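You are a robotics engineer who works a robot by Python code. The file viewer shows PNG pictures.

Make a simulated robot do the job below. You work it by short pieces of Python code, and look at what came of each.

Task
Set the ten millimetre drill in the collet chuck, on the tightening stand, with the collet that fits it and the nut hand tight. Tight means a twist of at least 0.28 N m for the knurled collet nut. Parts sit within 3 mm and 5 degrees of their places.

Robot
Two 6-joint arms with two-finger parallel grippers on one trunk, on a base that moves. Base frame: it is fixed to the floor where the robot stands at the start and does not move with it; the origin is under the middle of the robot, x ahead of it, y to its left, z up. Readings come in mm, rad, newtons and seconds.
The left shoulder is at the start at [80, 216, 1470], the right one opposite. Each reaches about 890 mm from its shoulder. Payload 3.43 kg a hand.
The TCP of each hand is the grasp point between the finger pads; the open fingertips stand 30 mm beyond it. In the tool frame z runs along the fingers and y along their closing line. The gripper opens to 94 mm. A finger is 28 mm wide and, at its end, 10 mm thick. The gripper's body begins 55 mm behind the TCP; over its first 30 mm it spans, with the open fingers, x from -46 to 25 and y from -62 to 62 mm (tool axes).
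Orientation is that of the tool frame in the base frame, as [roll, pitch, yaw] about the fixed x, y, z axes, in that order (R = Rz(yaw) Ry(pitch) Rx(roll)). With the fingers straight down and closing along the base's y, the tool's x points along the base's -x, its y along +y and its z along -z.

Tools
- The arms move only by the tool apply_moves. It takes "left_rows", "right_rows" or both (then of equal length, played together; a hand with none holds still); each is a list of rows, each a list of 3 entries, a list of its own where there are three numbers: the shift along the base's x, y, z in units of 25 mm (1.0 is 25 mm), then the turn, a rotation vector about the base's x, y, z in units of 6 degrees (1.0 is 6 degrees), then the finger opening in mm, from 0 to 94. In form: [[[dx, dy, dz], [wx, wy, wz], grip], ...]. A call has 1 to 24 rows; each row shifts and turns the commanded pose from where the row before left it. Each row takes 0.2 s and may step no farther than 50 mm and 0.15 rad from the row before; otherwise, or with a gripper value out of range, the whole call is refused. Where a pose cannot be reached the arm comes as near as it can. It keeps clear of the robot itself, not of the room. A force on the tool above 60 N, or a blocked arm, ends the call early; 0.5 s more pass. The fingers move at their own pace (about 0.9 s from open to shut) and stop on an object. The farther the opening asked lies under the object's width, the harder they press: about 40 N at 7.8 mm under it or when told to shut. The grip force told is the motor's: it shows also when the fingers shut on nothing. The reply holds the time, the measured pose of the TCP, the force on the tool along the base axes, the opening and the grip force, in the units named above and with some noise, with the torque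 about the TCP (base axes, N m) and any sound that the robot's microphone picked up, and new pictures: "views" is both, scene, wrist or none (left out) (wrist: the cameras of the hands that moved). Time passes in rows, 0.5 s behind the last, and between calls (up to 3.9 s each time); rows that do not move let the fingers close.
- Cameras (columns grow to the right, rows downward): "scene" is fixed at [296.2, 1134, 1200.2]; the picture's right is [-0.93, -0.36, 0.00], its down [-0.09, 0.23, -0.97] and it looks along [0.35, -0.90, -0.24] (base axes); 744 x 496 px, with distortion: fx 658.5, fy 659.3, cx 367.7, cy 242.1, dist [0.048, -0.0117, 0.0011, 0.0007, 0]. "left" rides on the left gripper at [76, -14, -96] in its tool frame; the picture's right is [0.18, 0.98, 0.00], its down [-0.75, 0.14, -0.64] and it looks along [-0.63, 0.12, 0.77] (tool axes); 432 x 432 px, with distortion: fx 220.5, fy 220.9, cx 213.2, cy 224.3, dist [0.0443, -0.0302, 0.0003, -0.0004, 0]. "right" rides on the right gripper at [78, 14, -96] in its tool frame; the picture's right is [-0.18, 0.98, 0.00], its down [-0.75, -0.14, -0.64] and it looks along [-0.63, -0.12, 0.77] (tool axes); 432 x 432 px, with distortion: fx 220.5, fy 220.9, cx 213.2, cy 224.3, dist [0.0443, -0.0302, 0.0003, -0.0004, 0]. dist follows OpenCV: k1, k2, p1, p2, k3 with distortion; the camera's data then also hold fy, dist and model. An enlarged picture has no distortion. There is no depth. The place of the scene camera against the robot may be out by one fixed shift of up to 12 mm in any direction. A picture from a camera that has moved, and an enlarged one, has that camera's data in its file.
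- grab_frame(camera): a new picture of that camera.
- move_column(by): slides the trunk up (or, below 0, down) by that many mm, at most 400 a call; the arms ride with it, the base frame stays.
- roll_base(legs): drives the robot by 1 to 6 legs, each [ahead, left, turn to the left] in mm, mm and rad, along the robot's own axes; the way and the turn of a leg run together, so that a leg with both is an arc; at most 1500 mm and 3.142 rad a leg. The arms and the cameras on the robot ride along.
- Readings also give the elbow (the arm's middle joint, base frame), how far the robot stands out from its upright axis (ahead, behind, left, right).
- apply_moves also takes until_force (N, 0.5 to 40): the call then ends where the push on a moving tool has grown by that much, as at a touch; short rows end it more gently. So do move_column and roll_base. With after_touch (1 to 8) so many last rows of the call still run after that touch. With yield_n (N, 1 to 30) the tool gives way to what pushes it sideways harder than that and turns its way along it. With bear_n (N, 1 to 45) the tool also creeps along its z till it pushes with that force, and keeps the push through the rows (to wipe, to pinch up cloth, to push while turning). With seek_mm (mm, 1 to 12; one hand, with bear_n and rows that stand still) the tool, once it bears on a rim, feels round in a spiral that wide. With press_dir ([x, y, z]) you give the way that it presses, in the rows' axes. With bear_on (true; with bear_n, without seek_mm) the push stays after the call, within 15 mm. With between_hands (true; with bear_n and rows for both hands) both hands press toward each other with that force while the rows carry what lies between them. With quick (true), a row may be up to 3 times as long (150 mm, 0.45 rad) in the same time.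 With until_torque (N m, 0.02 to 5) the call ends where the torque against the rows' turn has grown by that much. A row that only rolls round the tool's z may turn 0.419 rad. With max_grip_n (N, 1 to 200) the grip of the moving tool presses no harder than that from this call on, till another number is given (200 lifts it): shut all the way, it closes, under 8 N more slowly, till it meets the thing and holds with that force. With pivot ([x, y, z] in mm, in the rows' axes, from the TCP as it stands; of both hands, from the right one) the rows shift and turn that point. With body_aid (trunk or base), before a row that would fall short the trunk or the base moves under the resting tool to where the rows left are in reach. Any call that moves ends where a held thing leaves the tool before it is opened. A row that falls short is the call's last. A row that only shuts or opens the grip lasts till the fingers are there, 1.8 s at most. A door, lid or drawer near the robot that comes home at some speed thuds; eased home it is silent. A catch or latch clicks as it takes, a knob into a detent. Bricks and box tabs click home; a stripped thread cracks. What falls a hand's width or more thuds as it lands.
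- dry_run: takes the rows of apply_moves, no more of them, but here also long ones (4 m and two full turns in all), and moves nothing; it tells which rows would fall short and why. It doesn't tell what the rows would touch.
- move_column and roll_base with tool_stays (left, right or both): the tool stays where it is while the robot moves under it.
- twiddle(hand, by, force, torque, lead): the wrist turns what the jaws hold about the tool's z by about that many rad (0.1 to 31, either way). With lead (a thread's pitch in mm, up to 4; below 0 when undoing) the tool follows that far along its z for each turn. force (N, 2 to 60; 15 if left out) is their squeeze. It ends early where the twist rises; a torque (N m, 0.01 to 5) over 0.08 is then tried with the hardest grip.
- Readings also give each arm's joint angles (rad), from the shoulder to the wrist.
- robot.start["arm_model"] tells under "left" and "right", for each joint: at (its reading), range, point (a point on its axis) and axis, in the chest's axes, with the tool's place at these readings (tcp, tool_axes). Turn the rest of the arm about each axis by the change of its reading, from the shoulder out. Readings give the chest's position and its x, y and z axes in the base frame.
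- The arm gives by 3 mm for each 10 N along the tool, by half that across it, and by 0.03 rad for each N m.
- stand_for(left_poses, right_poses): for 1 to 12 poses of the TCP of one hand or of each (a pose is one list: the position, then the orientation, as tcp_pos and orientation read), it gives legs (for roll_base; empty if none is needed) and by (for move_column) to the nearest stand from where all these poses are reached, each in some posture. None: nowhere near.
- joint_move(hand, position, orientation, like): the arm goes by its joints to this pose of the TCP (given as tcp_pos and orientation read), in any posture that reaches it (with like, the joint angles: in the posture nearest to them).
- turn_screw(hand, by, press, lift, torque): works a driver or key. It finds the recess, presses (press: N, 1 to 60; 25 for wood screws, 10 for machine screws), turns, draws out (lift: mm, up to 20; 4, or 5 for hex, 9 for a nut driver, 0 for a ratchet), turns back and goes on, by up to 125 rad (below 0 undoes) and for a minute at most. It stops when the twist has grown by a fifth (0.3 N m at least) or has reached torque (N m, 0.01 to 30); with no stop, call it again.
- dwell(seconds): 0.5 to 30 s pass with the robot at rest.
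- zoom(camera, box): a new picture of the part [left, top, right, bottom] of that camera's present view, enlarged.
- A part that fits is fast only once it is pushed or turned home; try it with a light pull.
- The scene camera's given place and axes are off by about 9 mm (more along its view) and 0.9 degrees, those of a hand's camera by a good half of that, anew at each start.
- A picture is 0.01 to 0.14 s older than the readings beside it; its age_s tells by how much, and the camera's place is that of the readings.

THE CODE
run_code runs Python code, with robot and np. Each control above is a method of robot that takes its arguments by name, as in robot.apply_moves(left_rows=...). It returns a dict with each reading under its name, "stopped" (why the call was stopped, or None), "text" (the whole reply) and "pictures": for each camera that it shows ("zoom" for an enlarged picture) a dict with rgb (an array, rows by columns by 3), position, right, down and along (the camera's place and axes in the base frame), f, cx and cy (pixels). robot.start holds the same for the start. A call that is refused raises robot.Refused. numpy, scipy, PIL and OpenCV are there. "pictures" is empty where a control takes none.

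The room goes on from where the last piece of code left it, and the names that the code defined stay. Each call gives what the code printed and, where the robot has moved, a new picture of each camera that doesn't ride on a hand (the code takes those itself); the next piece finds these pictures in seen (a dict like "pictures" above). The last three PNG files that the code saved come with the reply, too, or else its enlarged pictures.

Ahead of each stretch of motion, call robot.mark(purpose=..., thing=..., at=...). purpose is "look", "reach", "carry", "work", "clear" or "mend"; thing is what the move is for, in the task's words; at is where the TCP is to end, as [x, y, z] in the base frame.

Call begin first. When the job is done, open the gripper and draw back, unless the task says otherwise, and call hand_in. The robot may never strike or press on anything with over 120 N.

Request:
begin()

```text
The code runs in /workdir/runs/start0.
time: 0.0
left_tcp_pos: [452.5, 282.6, 1000.1]
left_orientation: [-3.141, -0.001, -3.141]
left_wrist_force: [-0.4, 0.3, 0.8]
left_moment: [-0.02, 0.03, 0.0]
left_grip_width: 93.9
left_finger_force: 0.0
left_joint angles: [0.178, 0.099, 0.0, 1.88, 0.0, -1.979, -0.178]
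left_elbow: [151.4, 226.2, 1114.3]
right_tcp_pos: [512.1, -222.8, 999.4]
right_orientation: [3.141, 0.0, 3.141]
right_wrist_force: [0.3, -0.3, -0.8]
right_moment: [0.01, 0.01, 0.04]
right_grip_width: 93.9
right_finger_force: 0.1
right_joint angles: [0.016, 0.241, 0.0, 1.695, 0.0, -1.934, -0.016]
right_elbow: [200.3, -219.5, 1124.3]
trunk travel left (down, up): [-801.0, 39.0]
robot x, y, heading: [0.4, -0.9, 0.001]
stands out: [558.0, 332.0, 345.0, 304.0]
chest position: [-0.4, 0.1, 1471.7]
chest axes: [[1.0, 0.0, -0.0002], [0.0, 1.0, 0.0], [0.0002, 0.0, 1.0]]
at 0 s; pictures: scene
```

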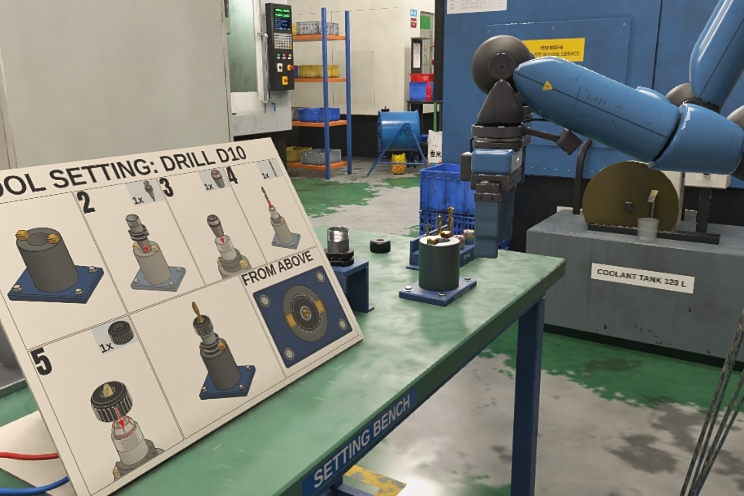

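```python
print(robot.start.keys())
print(robot.start['arm_model'])
from PIL import Image
import cv2
def save(p,name,scale=1):
    im=Image.fromarray(p['rgb'])
    if scale!=1: im=im.resize((int(im.width*scale),int(im.height*scale)),Image.LANCZOS)
    im.save(name)
z=robot.zoom(camera='scene',box=[0,130,370,496]); print(z['text'], z['pictures']['zoom']['rgb'].shape); save(z['pictures']['zoom'],'a.png')
z=robot.zoom(camera='scene',box=[310,180,500,330]); save(z['pictures']['zoom'],'b.png')
L=robot.grab_frame(camera='left'); R=robot.grab_frame(camera='right')
print(L['text'])
Image.fromarray(np.hstack([L['pictures']['left']['rgb'],R['pictures']['right']['rgb']])).resize((1728,864),Image.LANCZOS).save('c.png')
print({k:v for k,v in L['pictures']['left'].items() if k!='rgb'})
```

```text
dict_keys(['stopped', 'text', 'time', 'left_tcp_pos', 'left_orientation', 'left_wrist_force', 'left_moment', 'left_grip_width', 'left_finger_force', 'left_joint angles', 'left_elbow', 'right_tcp_pos', 'right_orientation', 'right_wrist_force', 'right_moment', 'right_grip_width', 'right_finger_force', 'right_joint angles', 'right_elbow', 'trunk travel left (down, up)', 'robot x, y, heading', 'stands out', 'chest position', 'chest axes', 'pictures', 'arm_model'])
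{'left': {'at': [0.17785, 0.09896, 0.0, 1.88042, -0.00017, -1.97903, -0.17837], 'range': [[-1.8675, 1.8675], [-1.15192, 2.16421], [0.0, 0.0], [0.03491, 2.56563], [-2.86234, 2.86234], [-2.00713, 2.00713], [-3.00197, 3.00197]], 'point': [[79.7, 215.6, 102.1], [79.7, 215.6, 0.2], [90.3, 217.5, -108.0], [151.3, 228.5, -356.8], [257.5, 247.6, -350.3], [452.5, 282.6, -264.5], [452.6, 282.7, -334.5]], 'axis': [[-0.0002, 0.0, 1.0], [0.177, -0.9842, 0.0], [0.0, 0.0, 0.0], [0.177, -0.9842, 0.0], [-0.9031, -0.1624, -0.3974], [0.1771, -0.9842, -0.0002], [-0.0004, -0.0003, 1.0]], 'slides': [False, False, False, False, False, False, False], 'tcp': [452.6, 282.7, -469.5], 'tool_axes': [[-1.0, 0.0005, -0.0004], [0.0005, 1.0, 0.0003], [0.0004, 0.0003, -1.0]]}, 'right': {'at': [0.01536, 0.24033, 0.0, 1.69402, 0.0, -1.93417, -0.01536], 'range': [[-1.8675, 1.8675], [-1.15192, 2.16421], [0.0, 0.0], [0.03491, 2.56563], [-2.86234, 2.86234], [-2.00713, 2.00713], [-3.00197, 3.00197]], 'point': [[79.7, -215.6, 102.1], [79.7, -215.6, 0.2], [105.6, -216.0, -105.4], [202.0, -217.5, -343.0], [310.1, -219.2, -341.4], [511.9, -222.3, -264.6], [511.9, -222.3, -334.6]], 'axis': [[0.0002, 0.0, -1.0], [-0.0153, -0.9999, 0.0], [0.0, 0.0, 0.0], [-0.0153, -0.9999, 0.0], [0.9345, -0.0143, 0.3558], [-0.0153, -0.9999, 0.0001], [0.0003, -0.0001, -1.0]], 'slides': [False, False, False, False, False, False, False], 'tcp': [511.9, -222.3, -469.6], 'tool_axes': [[-1.0, 0.0, -0.0003], [0.0, 1.0, -0.0001], [0.0003, -0.0001, -1.0]]}}
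1.38 times; it has an f, cx and cy of its own (500, 744, 3)
taken
{'position': array([ 377.2,  268.7, 1095.9]), 'right': array([-1.842e-01,  9.829e-01,  2.000e-04]), 'down': array([0.7549, 0.1412, 0.6405]), 'along': array([ 0.6295,  0.1182, -0.768 ]), 'f': 220.5, 'cx': 213.2, 'cy': 224.3, 'fy': 220.9, 'dist': array([ 0.0443, -0.0302,  0.0003, -0.0004,  0.    ]), 'model': 'radial', 'age_s': 0.135}
at 0 s; pictures: a.png, b.png, c.png
```

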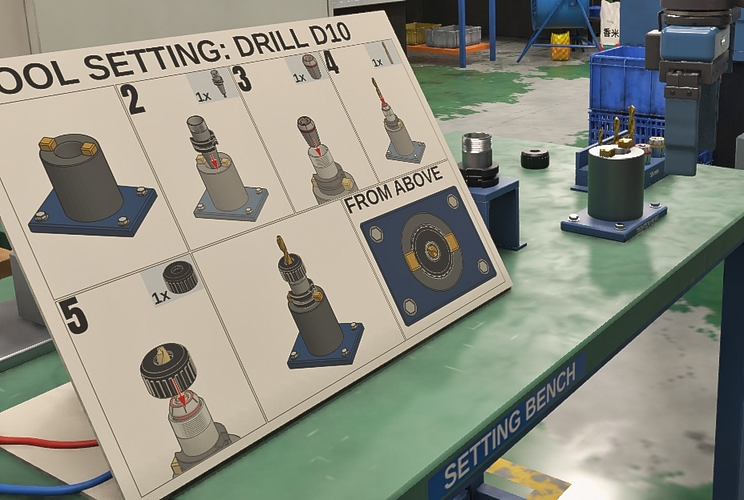

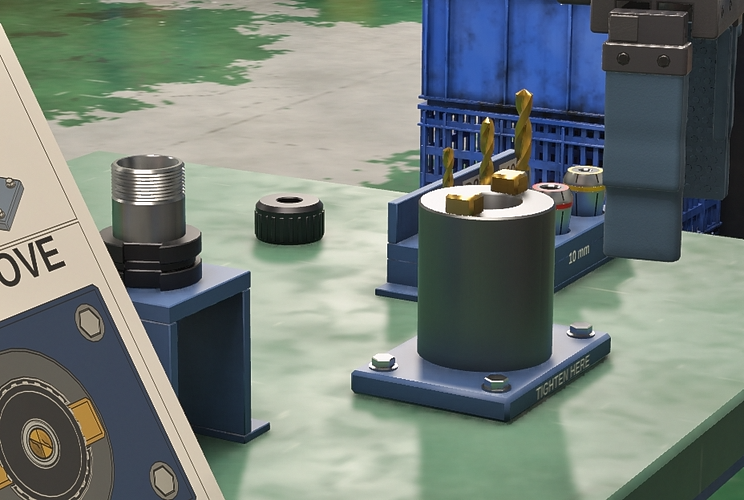

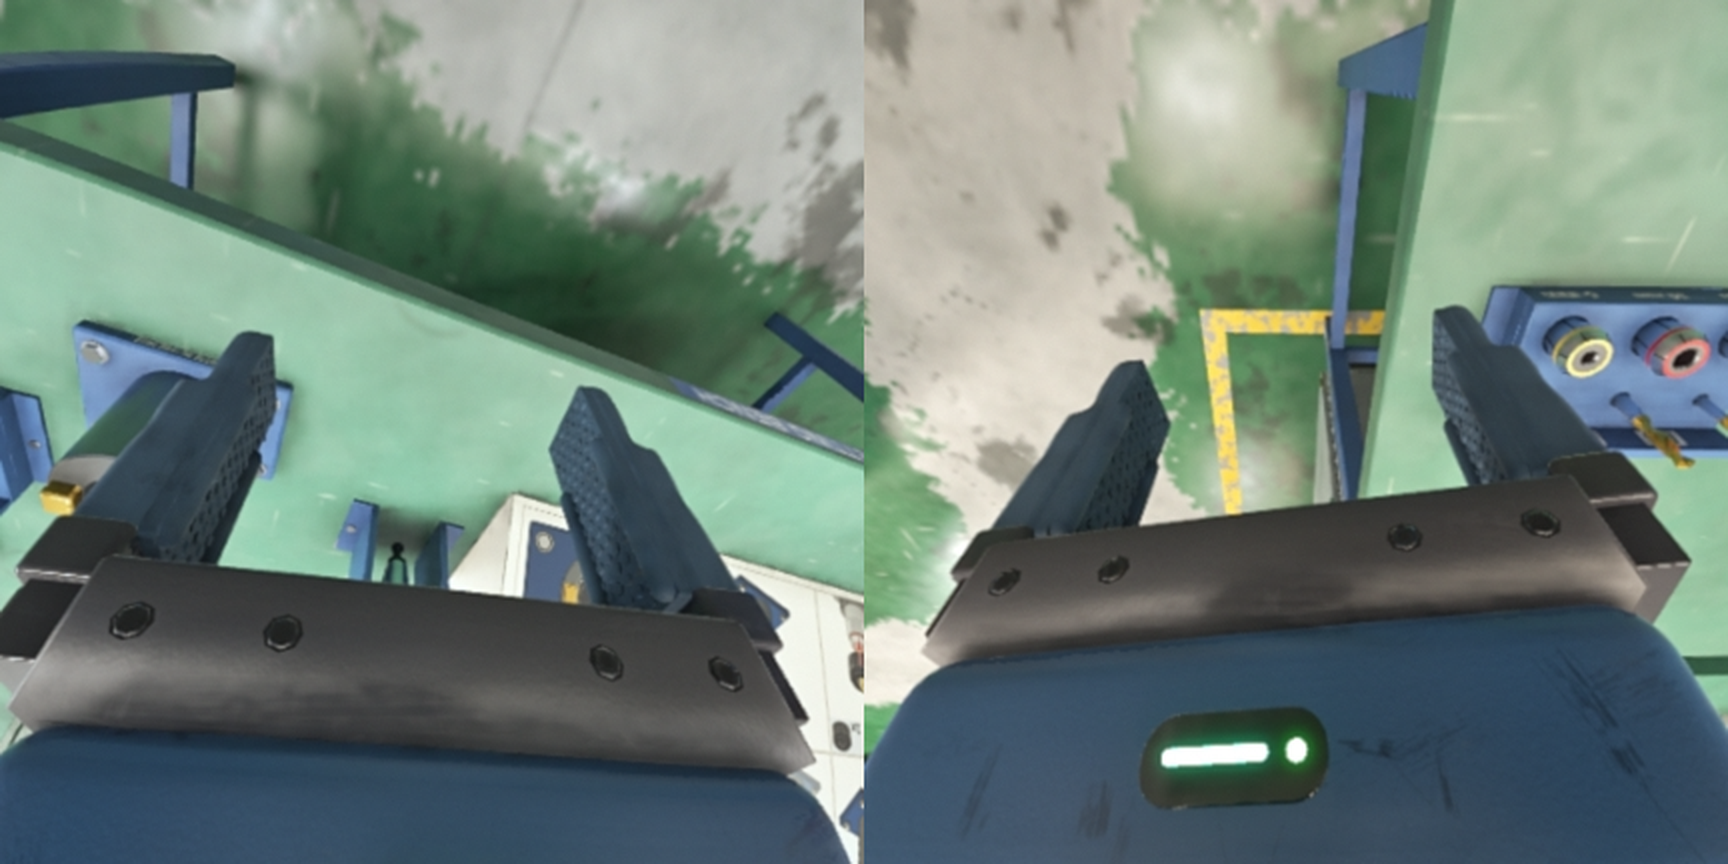

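```python
def zoom(cam,box,name=None,scale=1):
    z=robot.zoom(camera=cam,box=box); p=z['pictures']['zoom']
    if name: save(p,name,scale)
    return p
zoom('scene',[0,165,200,310],'a.png',1.6)
zoom('scene',[160,150,340,290],'b.png',1.6)
zoom('scene',[170,260,370,410],'c.png',1.6)
```

```text
at 0 s; pictures: a.png, b.png, c.png
```

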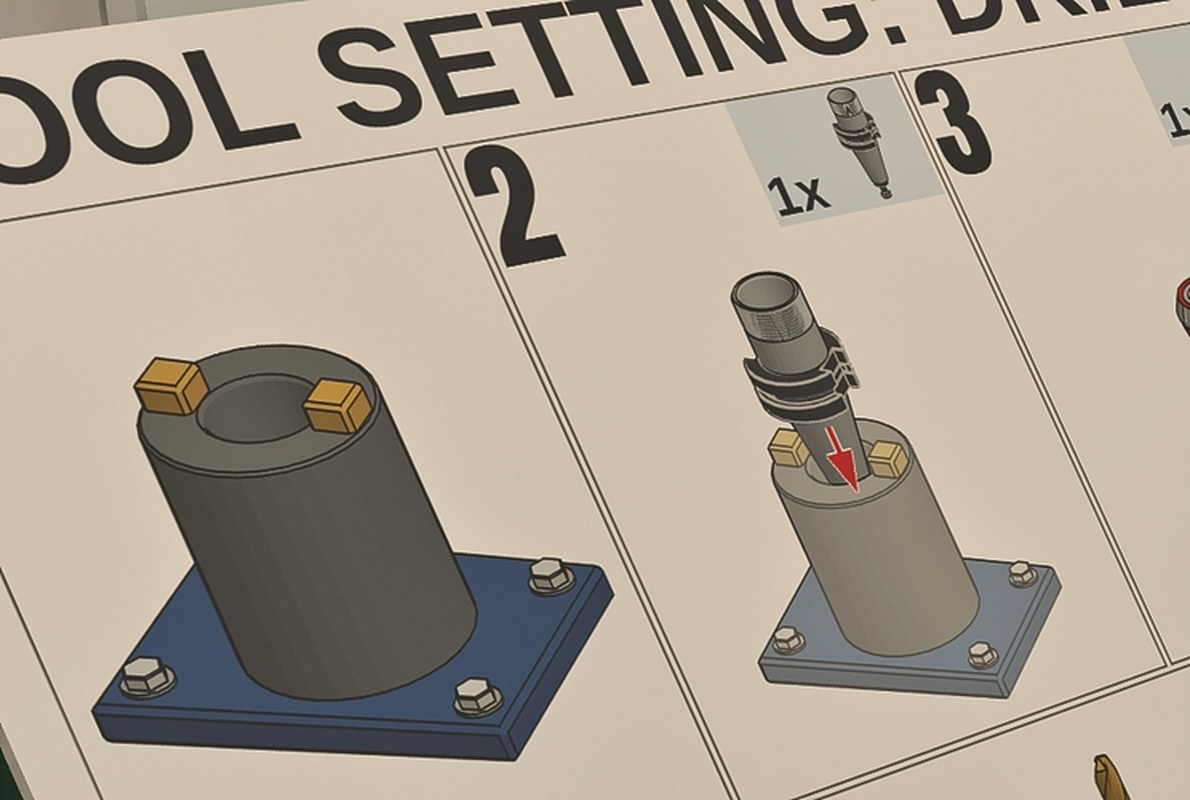

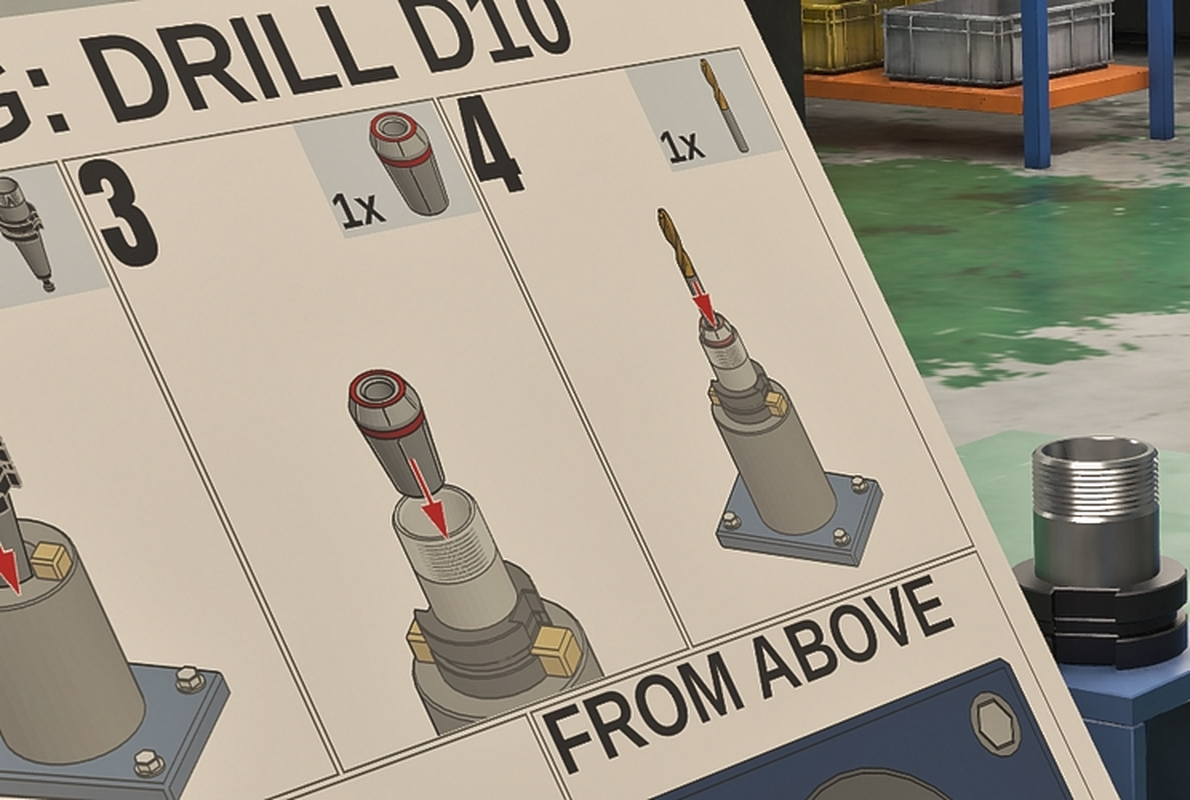

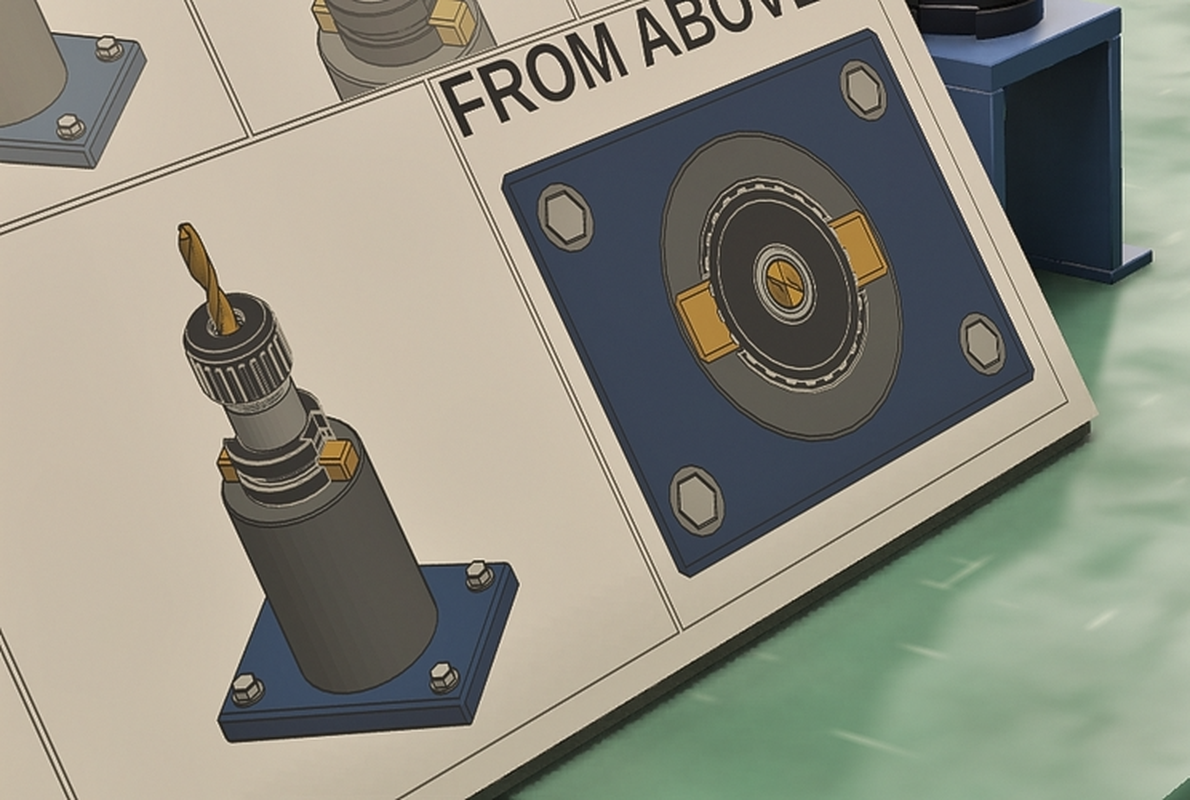

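```python
p1=zoom('scene',[385,195,509,278],'a.png',2)
p2=zoom('scene',[300,215,424,298],'b.png',2)
p3=zoom('scene',[380,235,504,318],'c.png',2)
print({k:v for k,v in p1.items() if k!='rgb'}, p1['rgb'].shape)
```

```text
{'position': array([ 296.2, 1134. , 1200.2]), 'right': array([-0.931 , -0.3649,  0.    ]), 'down': array([-0.0892,  0.2275, -0.9697]), 'along': array([ 0.3539, -0.9028, -0.2444]), 'f': 3961.5, 'cx': -104.0, 'cy': 283.7, 'age_s': 0.117} (500, 744, 3)
at 0 s; pictures: a.png, b.png, c.png
```

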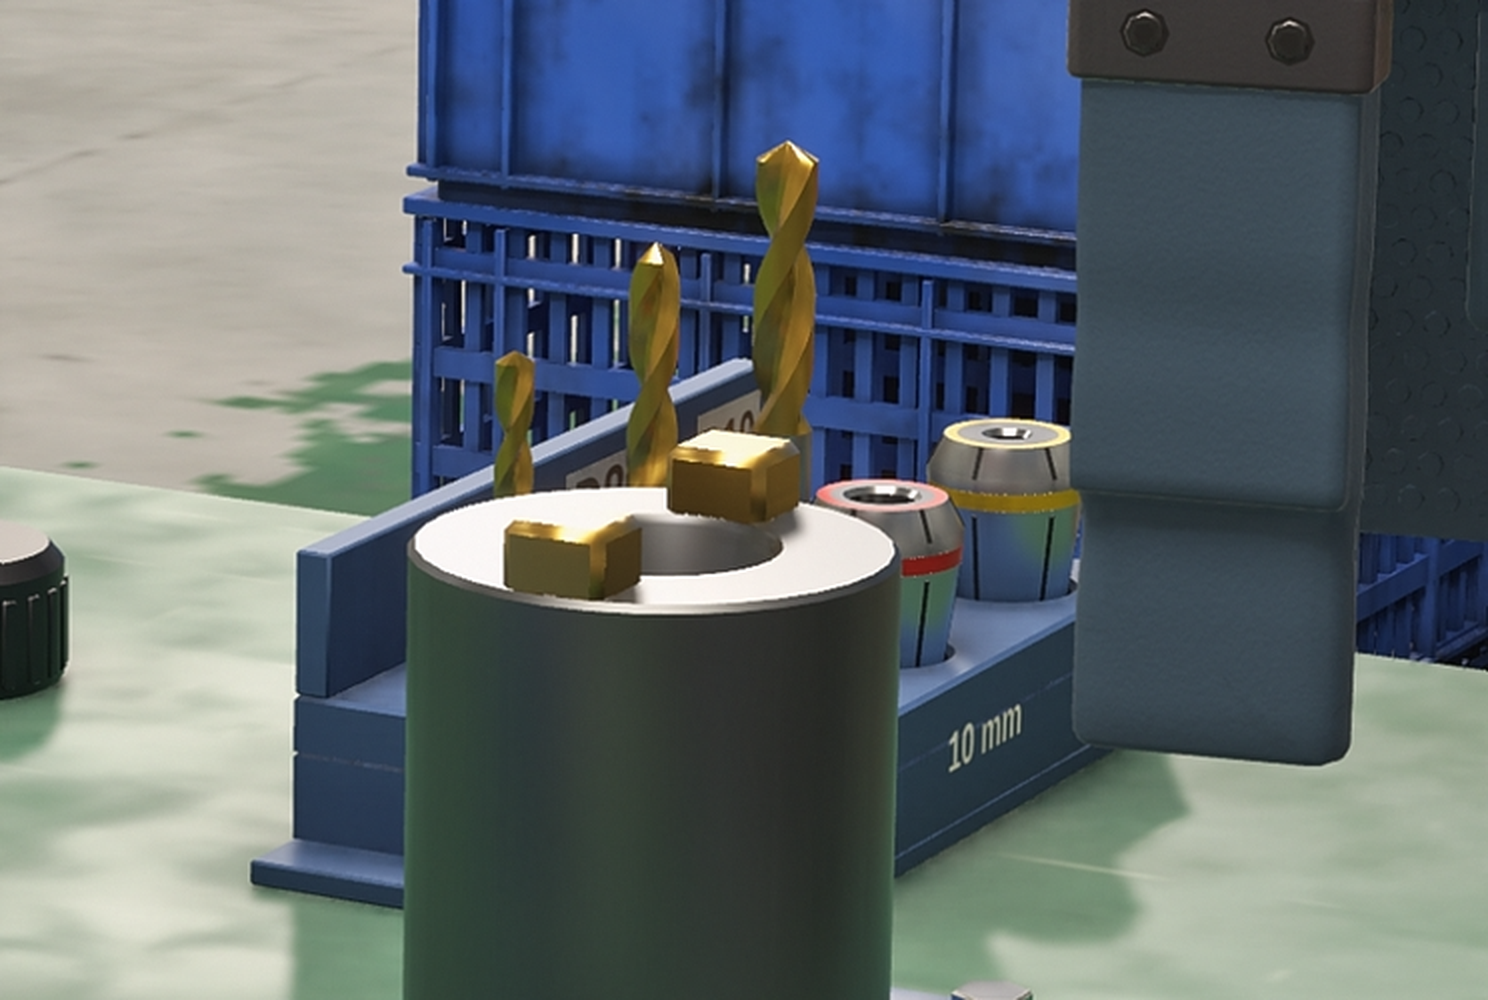

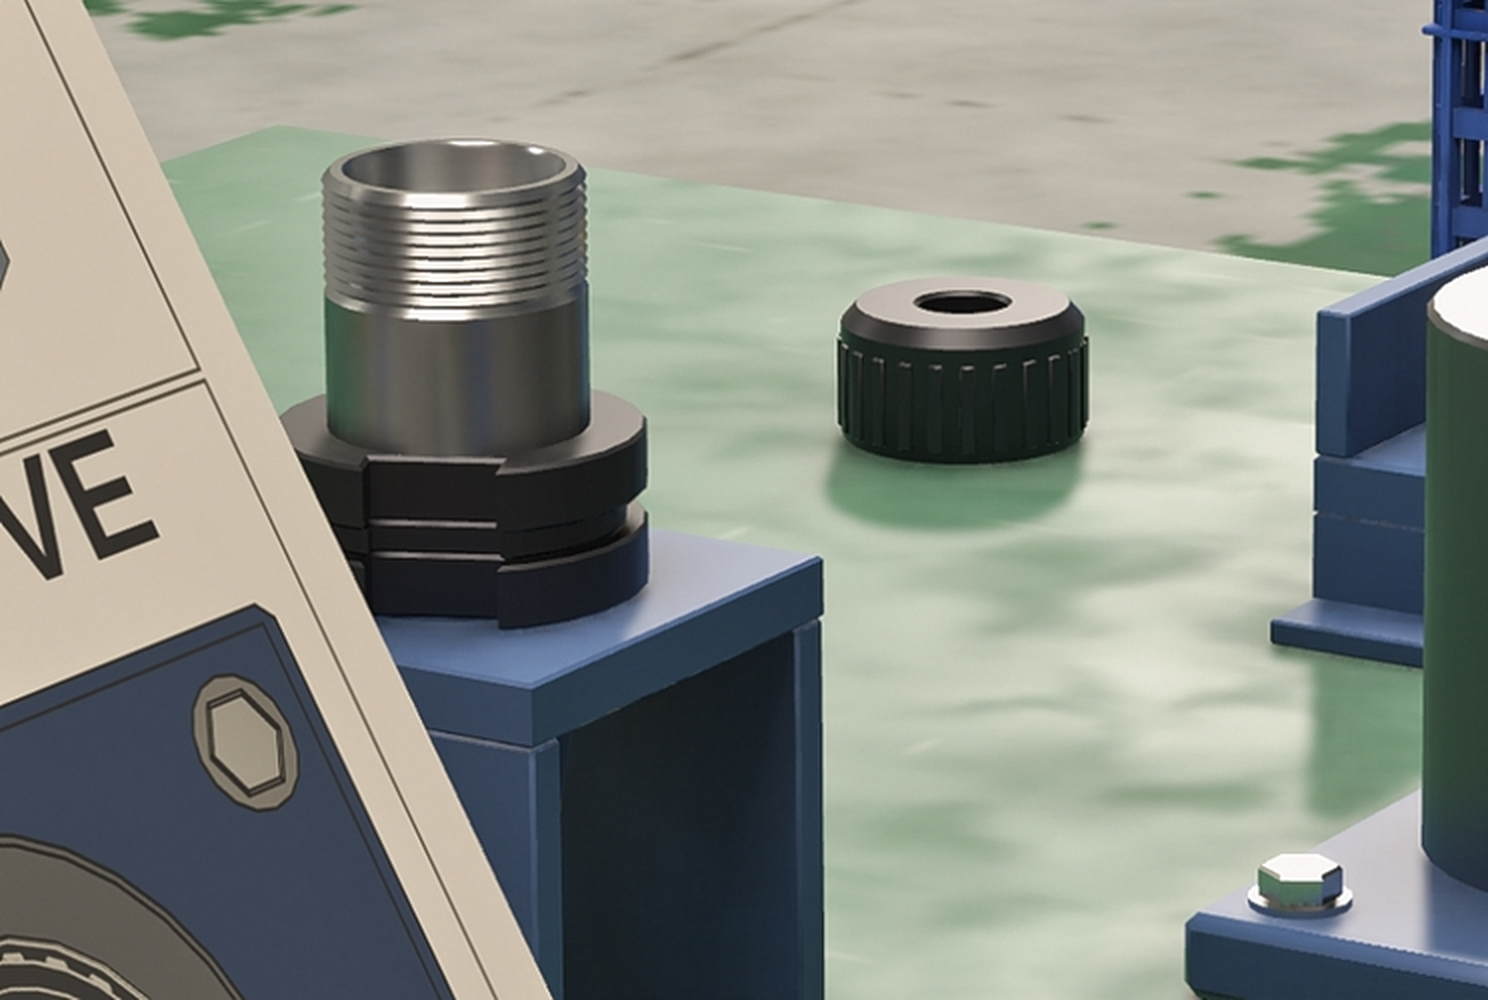

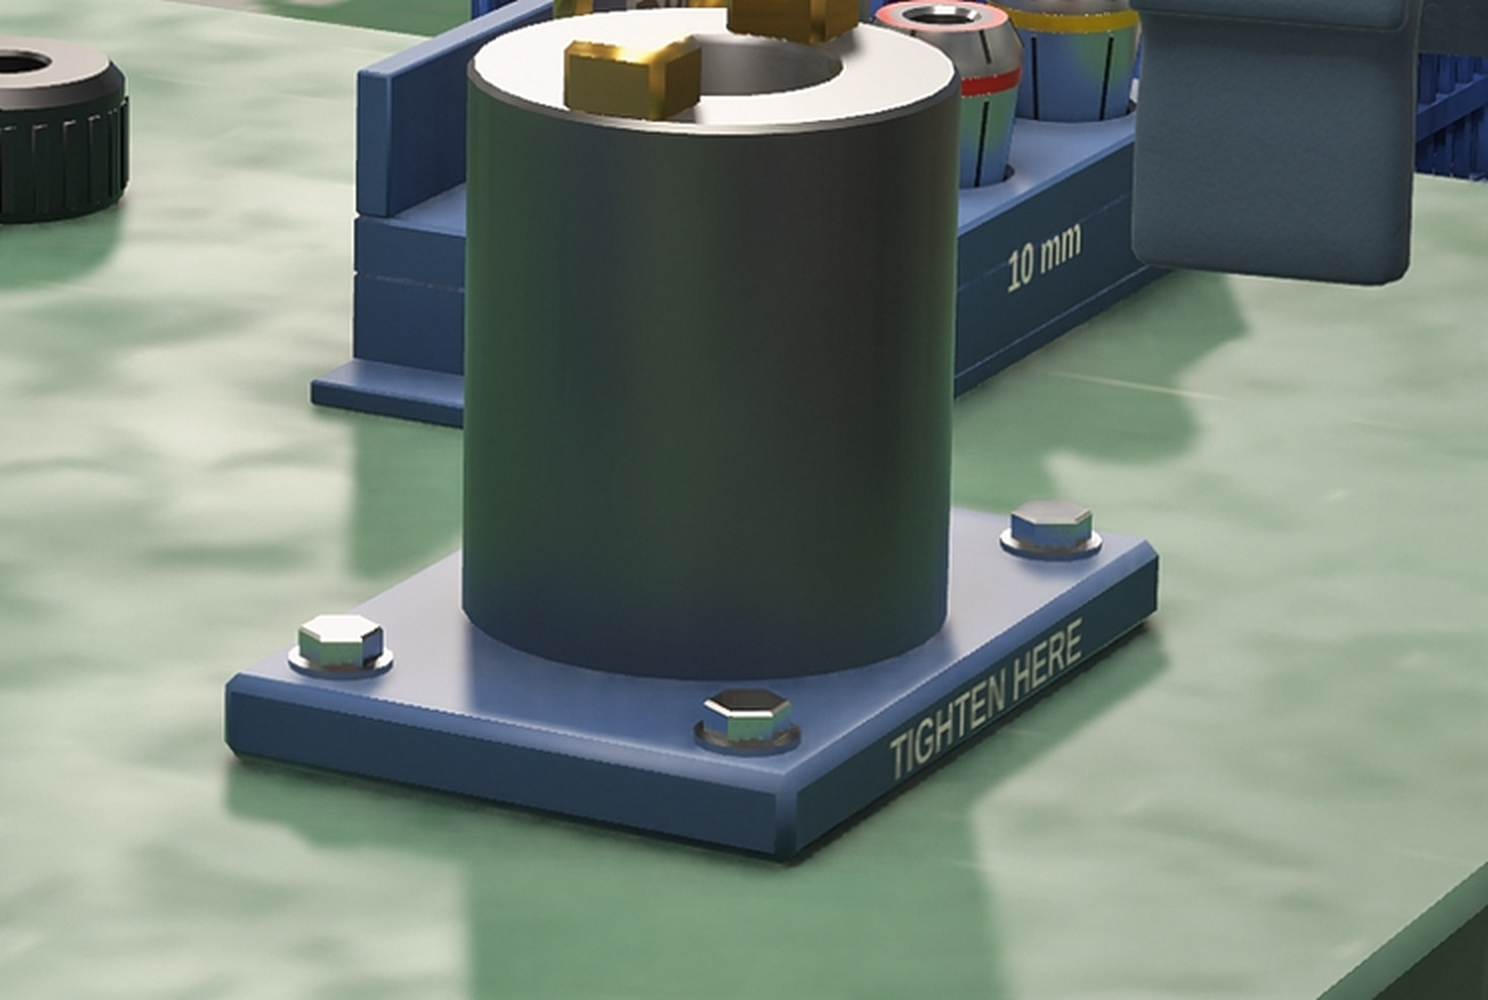

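```python
pr=zoom('right',[302,120,432,250],'a.png',2)
pl=zoom('left',[0,140,160,300],'b.png',2)
pl2=zoom('left',[150,220,270,340],'c.png',2)
for p in (pr,pl,pl2): print({k:v for k,v in p.items() if k!='rgb'}, p['rgb'].shape)
```

```text
{'position': array([ 435.2, -206.7, 1094.1]), 'right': array([ 1.838e-01,  9.830e-01, -6.000e-04]), 'down': array([ 0.7551, -0.1408,  0.6403]), 'along': array([ 0.6293, -0.1181, -0.7681]), 'f': 737.3, 'cx': -293.4, 'cy': 345.8, 'age_s': 0.139} (432, 432, 3)
{'position': array([ 377.2,  268.7, 1095.9]), 'right': array([-1.842e-01,  9.829e-01,  2.000e-04]), 'down': array([0.7549, 0.1412, 0.6405]), 'along': array([ 0.6295,  0.1182, -0.768 ]), 'f': 600.8, 'cx': 574.2, 'cy': 227.5, 'age_s': 0.135} (432, 432, 3)
{'position': array([ 377.2,  268.7, 1095.9]), 'right': array([-1.842e-01,  9.829e-01,  2.000e-04]), 'down': array([0.7549, 0.1412, 0.6405]), 'along': array([ 0.6295,  0.1182, -0.768 ]), 'f': 796.3, 'cx': 227.3, 'cy': 17.4, 'age_s': 0.135} (432, 432, 3)
at 0 s; pictures: a.png, b.png, c.png
```

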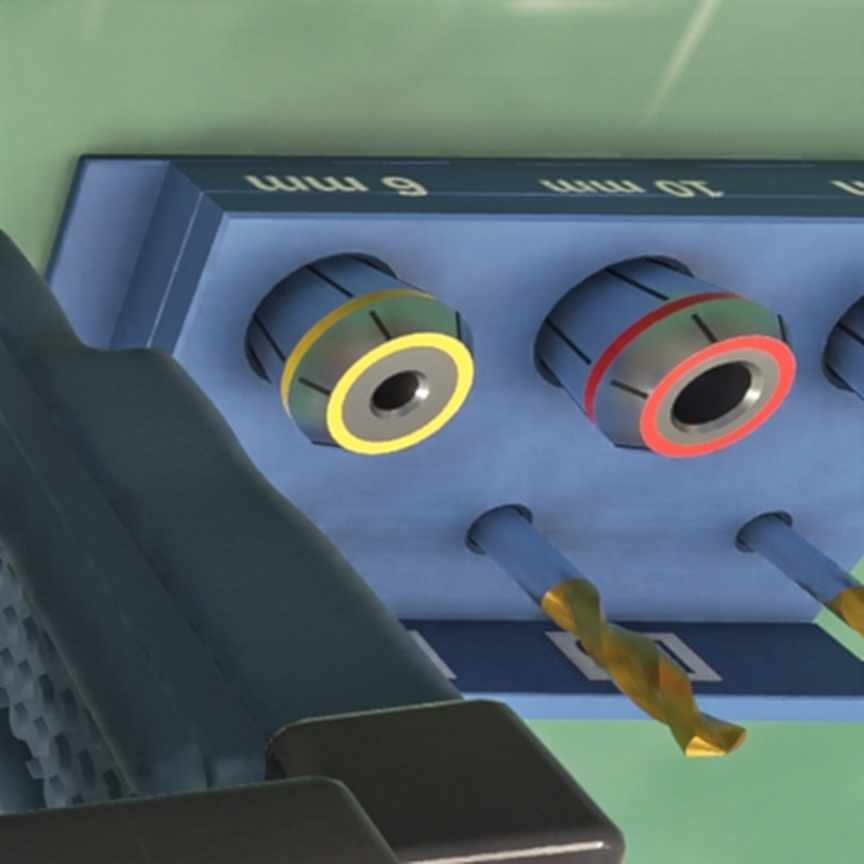

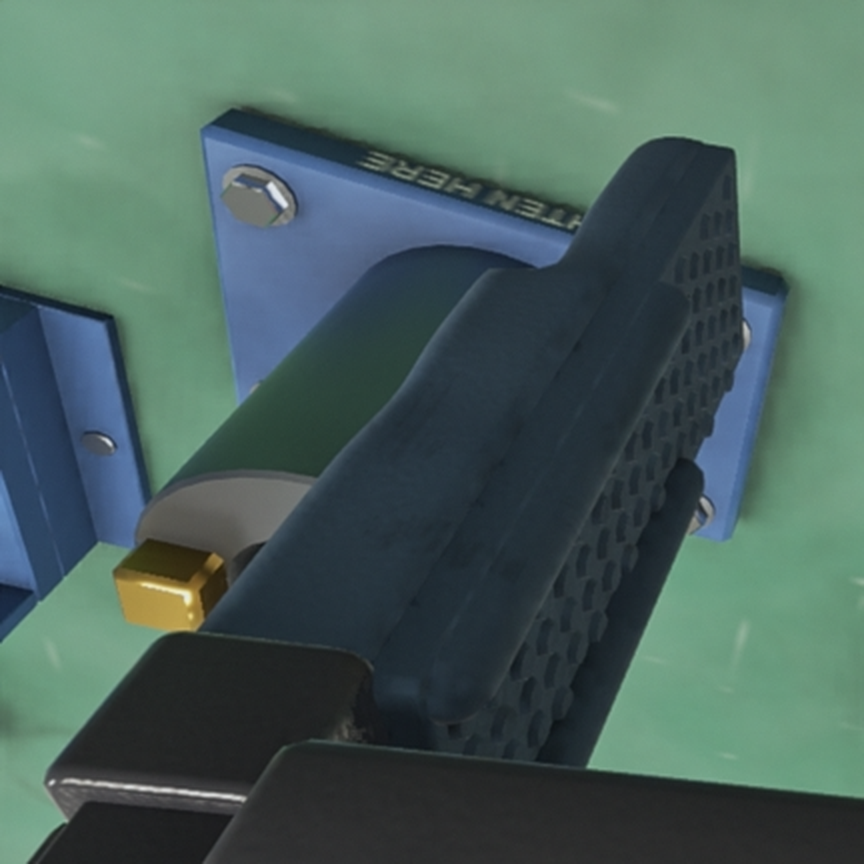

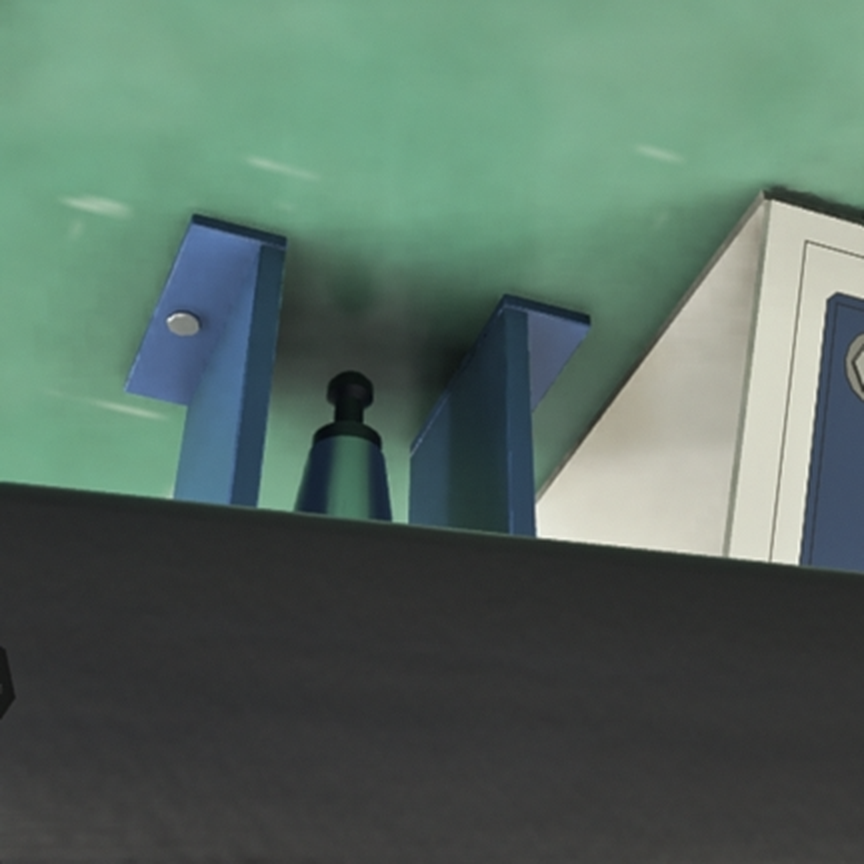

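```python
np.set_printoptions(precision=2,suppress=True)
def ray(p,u,v,s=1):
    if s!=1: u=(u+0.5)/s-0.5; v=(v+0.5)/s-0.5
    if 'dist' in p and p.get('dist') is not None:
        K=np.array([[p['f'],0,p['cx']],[0,p.get('fy',p['f']),p['cy']],[0,0,1]])
        x,y=cv2.undistortPoints(np.array([[[u,v]]],float),K,np.array(p['dist'],float))[0,0]
    else:
        x=(u-p['cx'])/p['f']; y=(v-p['cy'])/p['f']
    d=np.array(p['along'])+x*np.array(p['right'])+y*np.array(p['down'])
    return np.array(p['position'],float), d/np.linalg.norm(d)
def tri(*rays):
    A=np.zeros((3,3));b=np.zeros(3)
    for o,d in rays:
        M=np.eye(3)-np.outer(d,d);A+=M;b+=M@o
    X=np.linalg.solve(A,b)
    return X,np.array([np.linalg.norm(np.cross(X-o,d)) for o,d in rays])
def onz(r,z):
    o,d=r; return o+d*(z-o[2])/d[2]
def proj(p,X,s=1):
    X=np.atleast_2d(X)-p['position']
    x=X@p['right']/(X@p['along']); y=X@p['down']/(X@p['along'])
    if 'dist' in p and p.get('dist') is not None:
        k1,k2,q1,q2,k3=p['dist'];r2=x*x+y*y;c=1+k1*r2+k2*r2*r2
        x,y=x*c+2*q1*x*y+q2*(r2+2*x*x), y*c+q1*(r2+2*y*y)+2*q2*x*y
    uv=np.c_[x*p['f']+p['cx'],y*p.get('fy',p['f'])+p['cy']]
    return (uv+0.5)*s-0.5
print('red',tri(ray(p1,883,494,2),ray(pr,717,396,2)))
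print('yel',tri(ray(p1,1007,434,2),ray(pr,400,394,2)))
print('mid drill tip',tri(ray(p1,655,243,2),ray(pr,725,750,2)))
print('tall drill tip?',tri(ray(p1,787,141,2),ray(pr,725,750,2)))
print('bolt',tri(ray(p3,1051,512,2),ray(pl,252,203,2)))
print('corner',tri(ray(p3,1150,543,2),ray(pl,205,130,2)))
print('corner2',tri(ray(p3,785,778,2),ray(pl,785,293,2)))
print('key',tri(ray(p1,735,441,2),ray(pl,155,603,2)))
print('rackfoot far corner',tri(ray(p3,312,381,2),ray(pl,160,555,2)))
p4=zoom('scene',[300,250,424,333],'a.png',2)
p5=zoom('scene',[440,180,564,263],'b.png',2)
p6=zoom('scene',[60,320,240,480],'c.png',1.5)
```

```text
red (array([572.48, -43.05, 907.99]), array([3.67, 3.67]))
yel (array([563.27, -88.01, 908.72]), array([3.57, 3.57]))
mid drill tip (array([611.2 , -49.13, 941.98]), array([5.19, 5.19]))
tall drill tip? (array([594.48, -64.28, 956.84]), array([5., 5.]))
bolt (array([520.93, 115.74, 881.53]), array([0.61, 0.61]))
corner (array([509.14, 107.5 , 876.18]), array([0.85, 0.85]))
corner2 (array([529.71, 217.04, 873.99]), array([0.9, 0.9]))
key (array([553.5 , 132.54, 958.12]), array([0.96, 0.96]))
rackfoot far corner (array([646.26,  52.42, 868.62]), array([0.61, 0.61]))
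at 0 s; pictures: a.png, b.png, c.png
```

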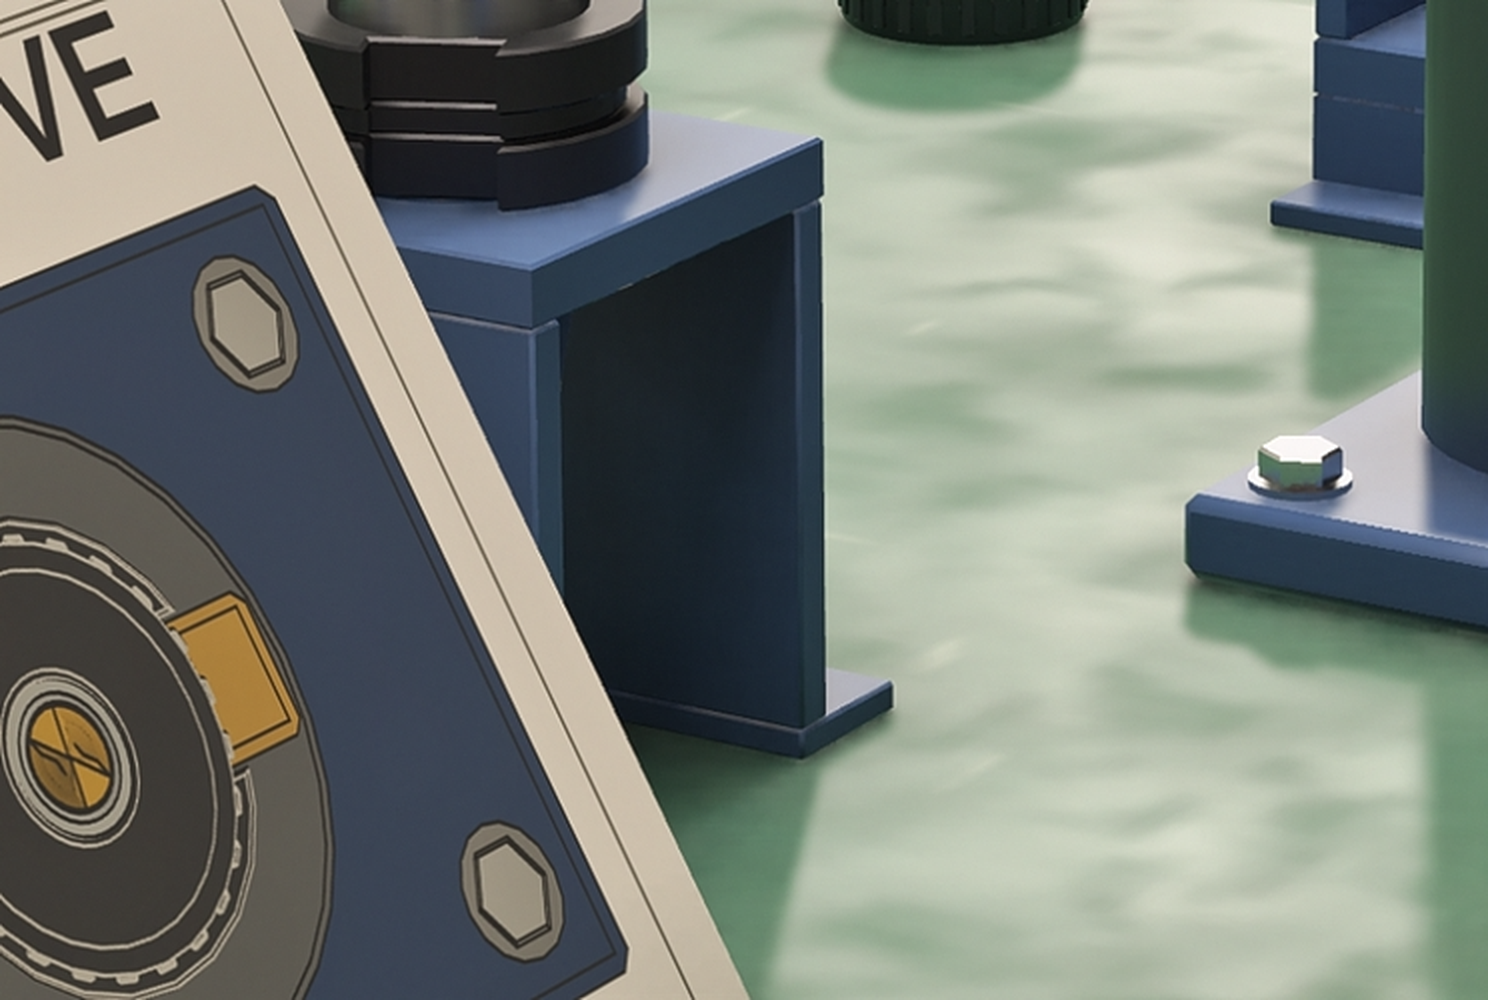

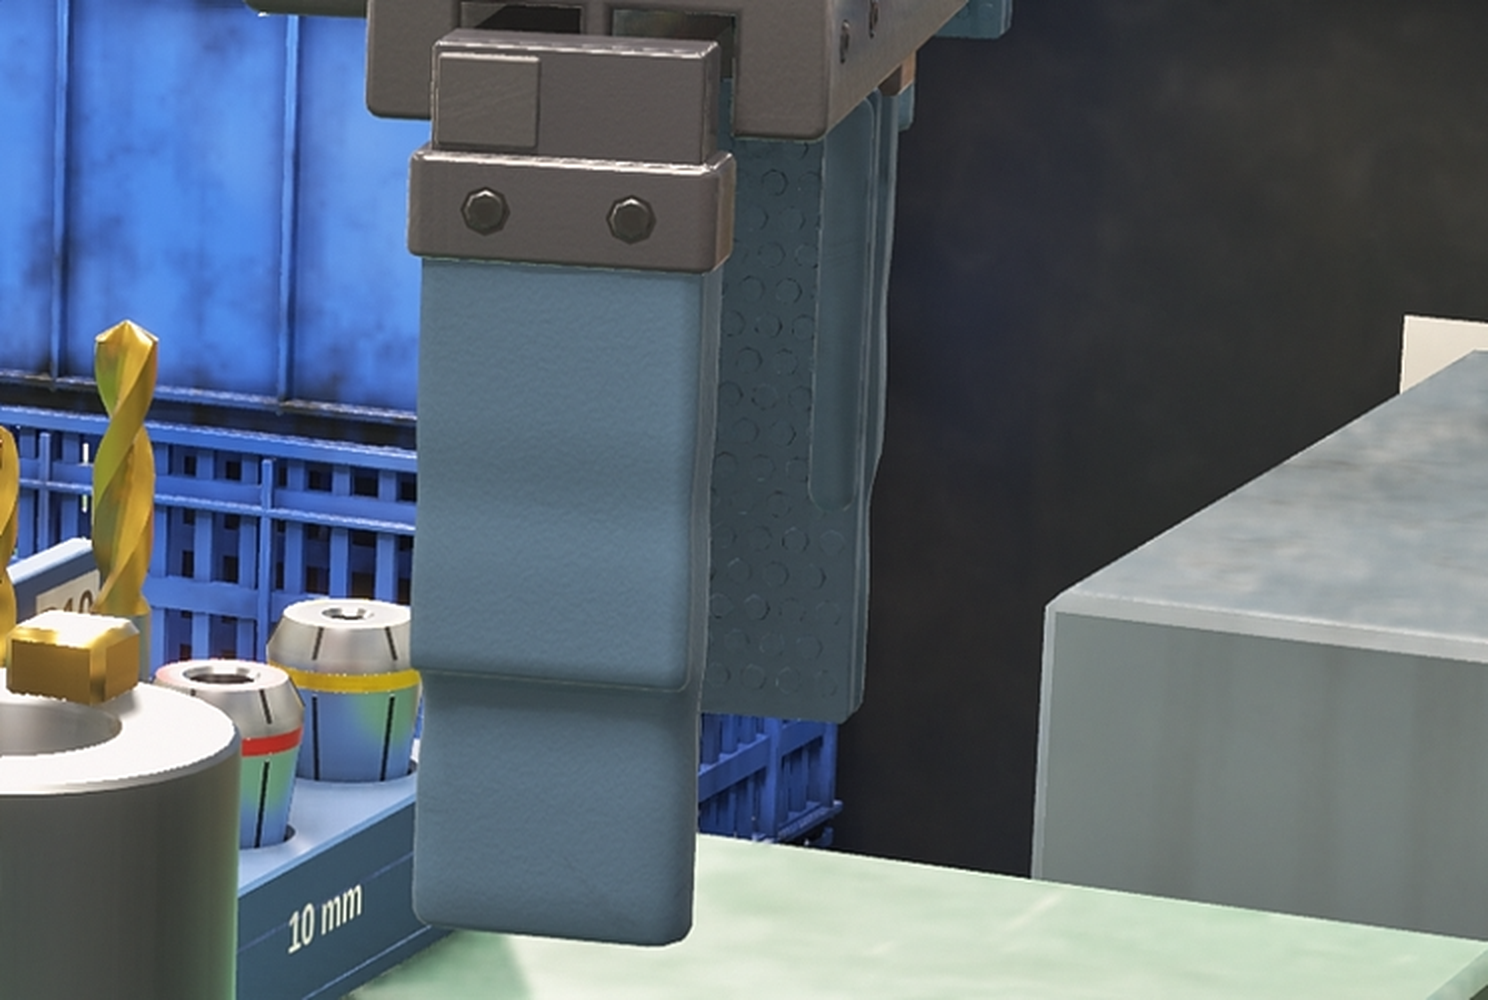

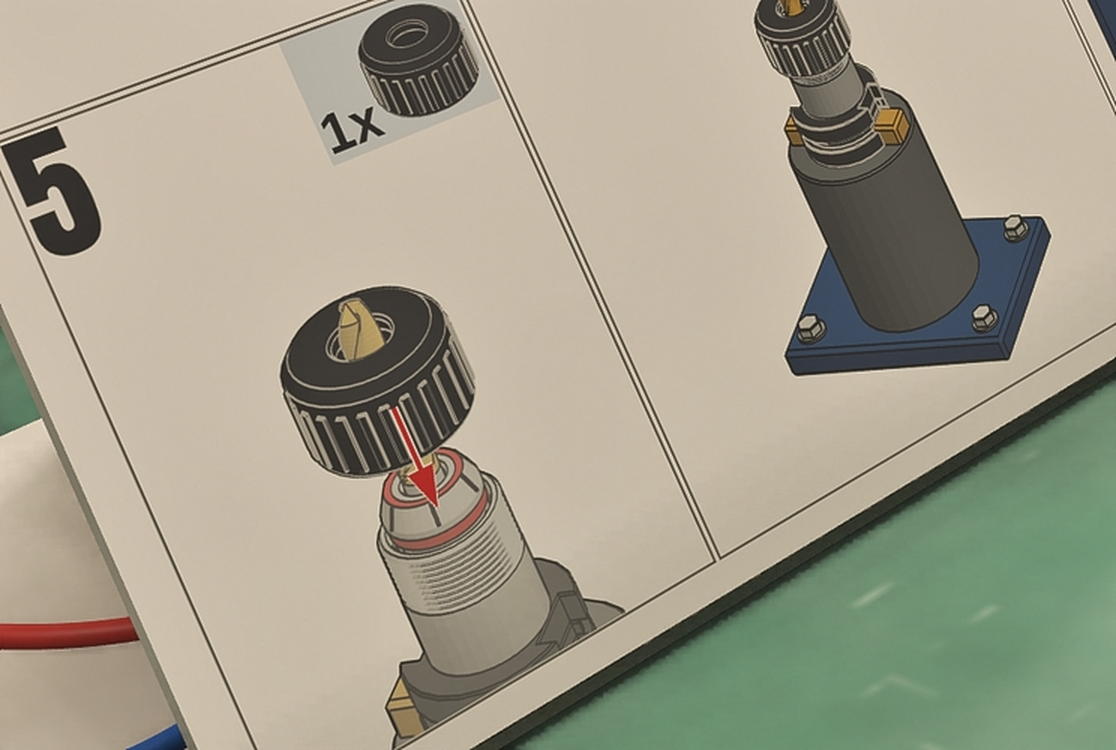

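```python
print('holder foot corner',tri(ray(p4,893,683,2),ray(pl2,191,222,2)))
print('holder foot inner bottom',tri(ray(p4,803,757,2),ray(pl2,286,237,2)))
def vert(r1,r2):
    (o1,d1),(o2,d2)=r1,r2
    t=np.linalg.solve(np.c_[d1[:2],-d2[:2]],(o2-o1)[:2]); return o1+t[0]*d1,o2+t[1]*d2
print('chuck',vert(ray(p2,455,168,2),ray(pl2,350,390,2)))
print('nut base',onz(ray(p2,963,432,2),865.5))
print('stand top',onz(ray(p1,654,545,2),950))
S0=robot.start['pictures']['scene']
print('sheet corner',tri(ray(S0,364,338),ray(pl2,765,195,2)))
for z in (1050,1080,1100,1120): print(onz(ray(S0,271,138),z))
fl=zoom('left',[80,150,200,270],'a.png',2.5)
fl2=zoom('left',[250,180,390,320],'b.png',2.5)
ps=zoom('scene',[440,20,680,270],'c.png',2)
```

```text
holder foot corner (array([628.07, 259.24, 864.2 ]), array([0.39, 0.39]))
holder foot inner bottom (array([632.29, 279.55, 860.92]), array([0.24, 0.24]))
chuck (array([669.  , 299.25, 989.63]), array([669.  , 299.25, 870.55]))
nut base [732.33 -46.31 865.5 ]
stand top [558.13 157.28 950.  ]
sheet corner (array([598.61, 375.68, 863.39]), array([0.19, 0.19]))
[1124.4  -319.15 1050.  ]
[ 958.98  -28.91 1080.  ]
[ 848.7   164.59 1100.  ]
[ 738.42  358.08 1120.  ]
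at 0 s; pictures: a.png, b.png, c.png
```

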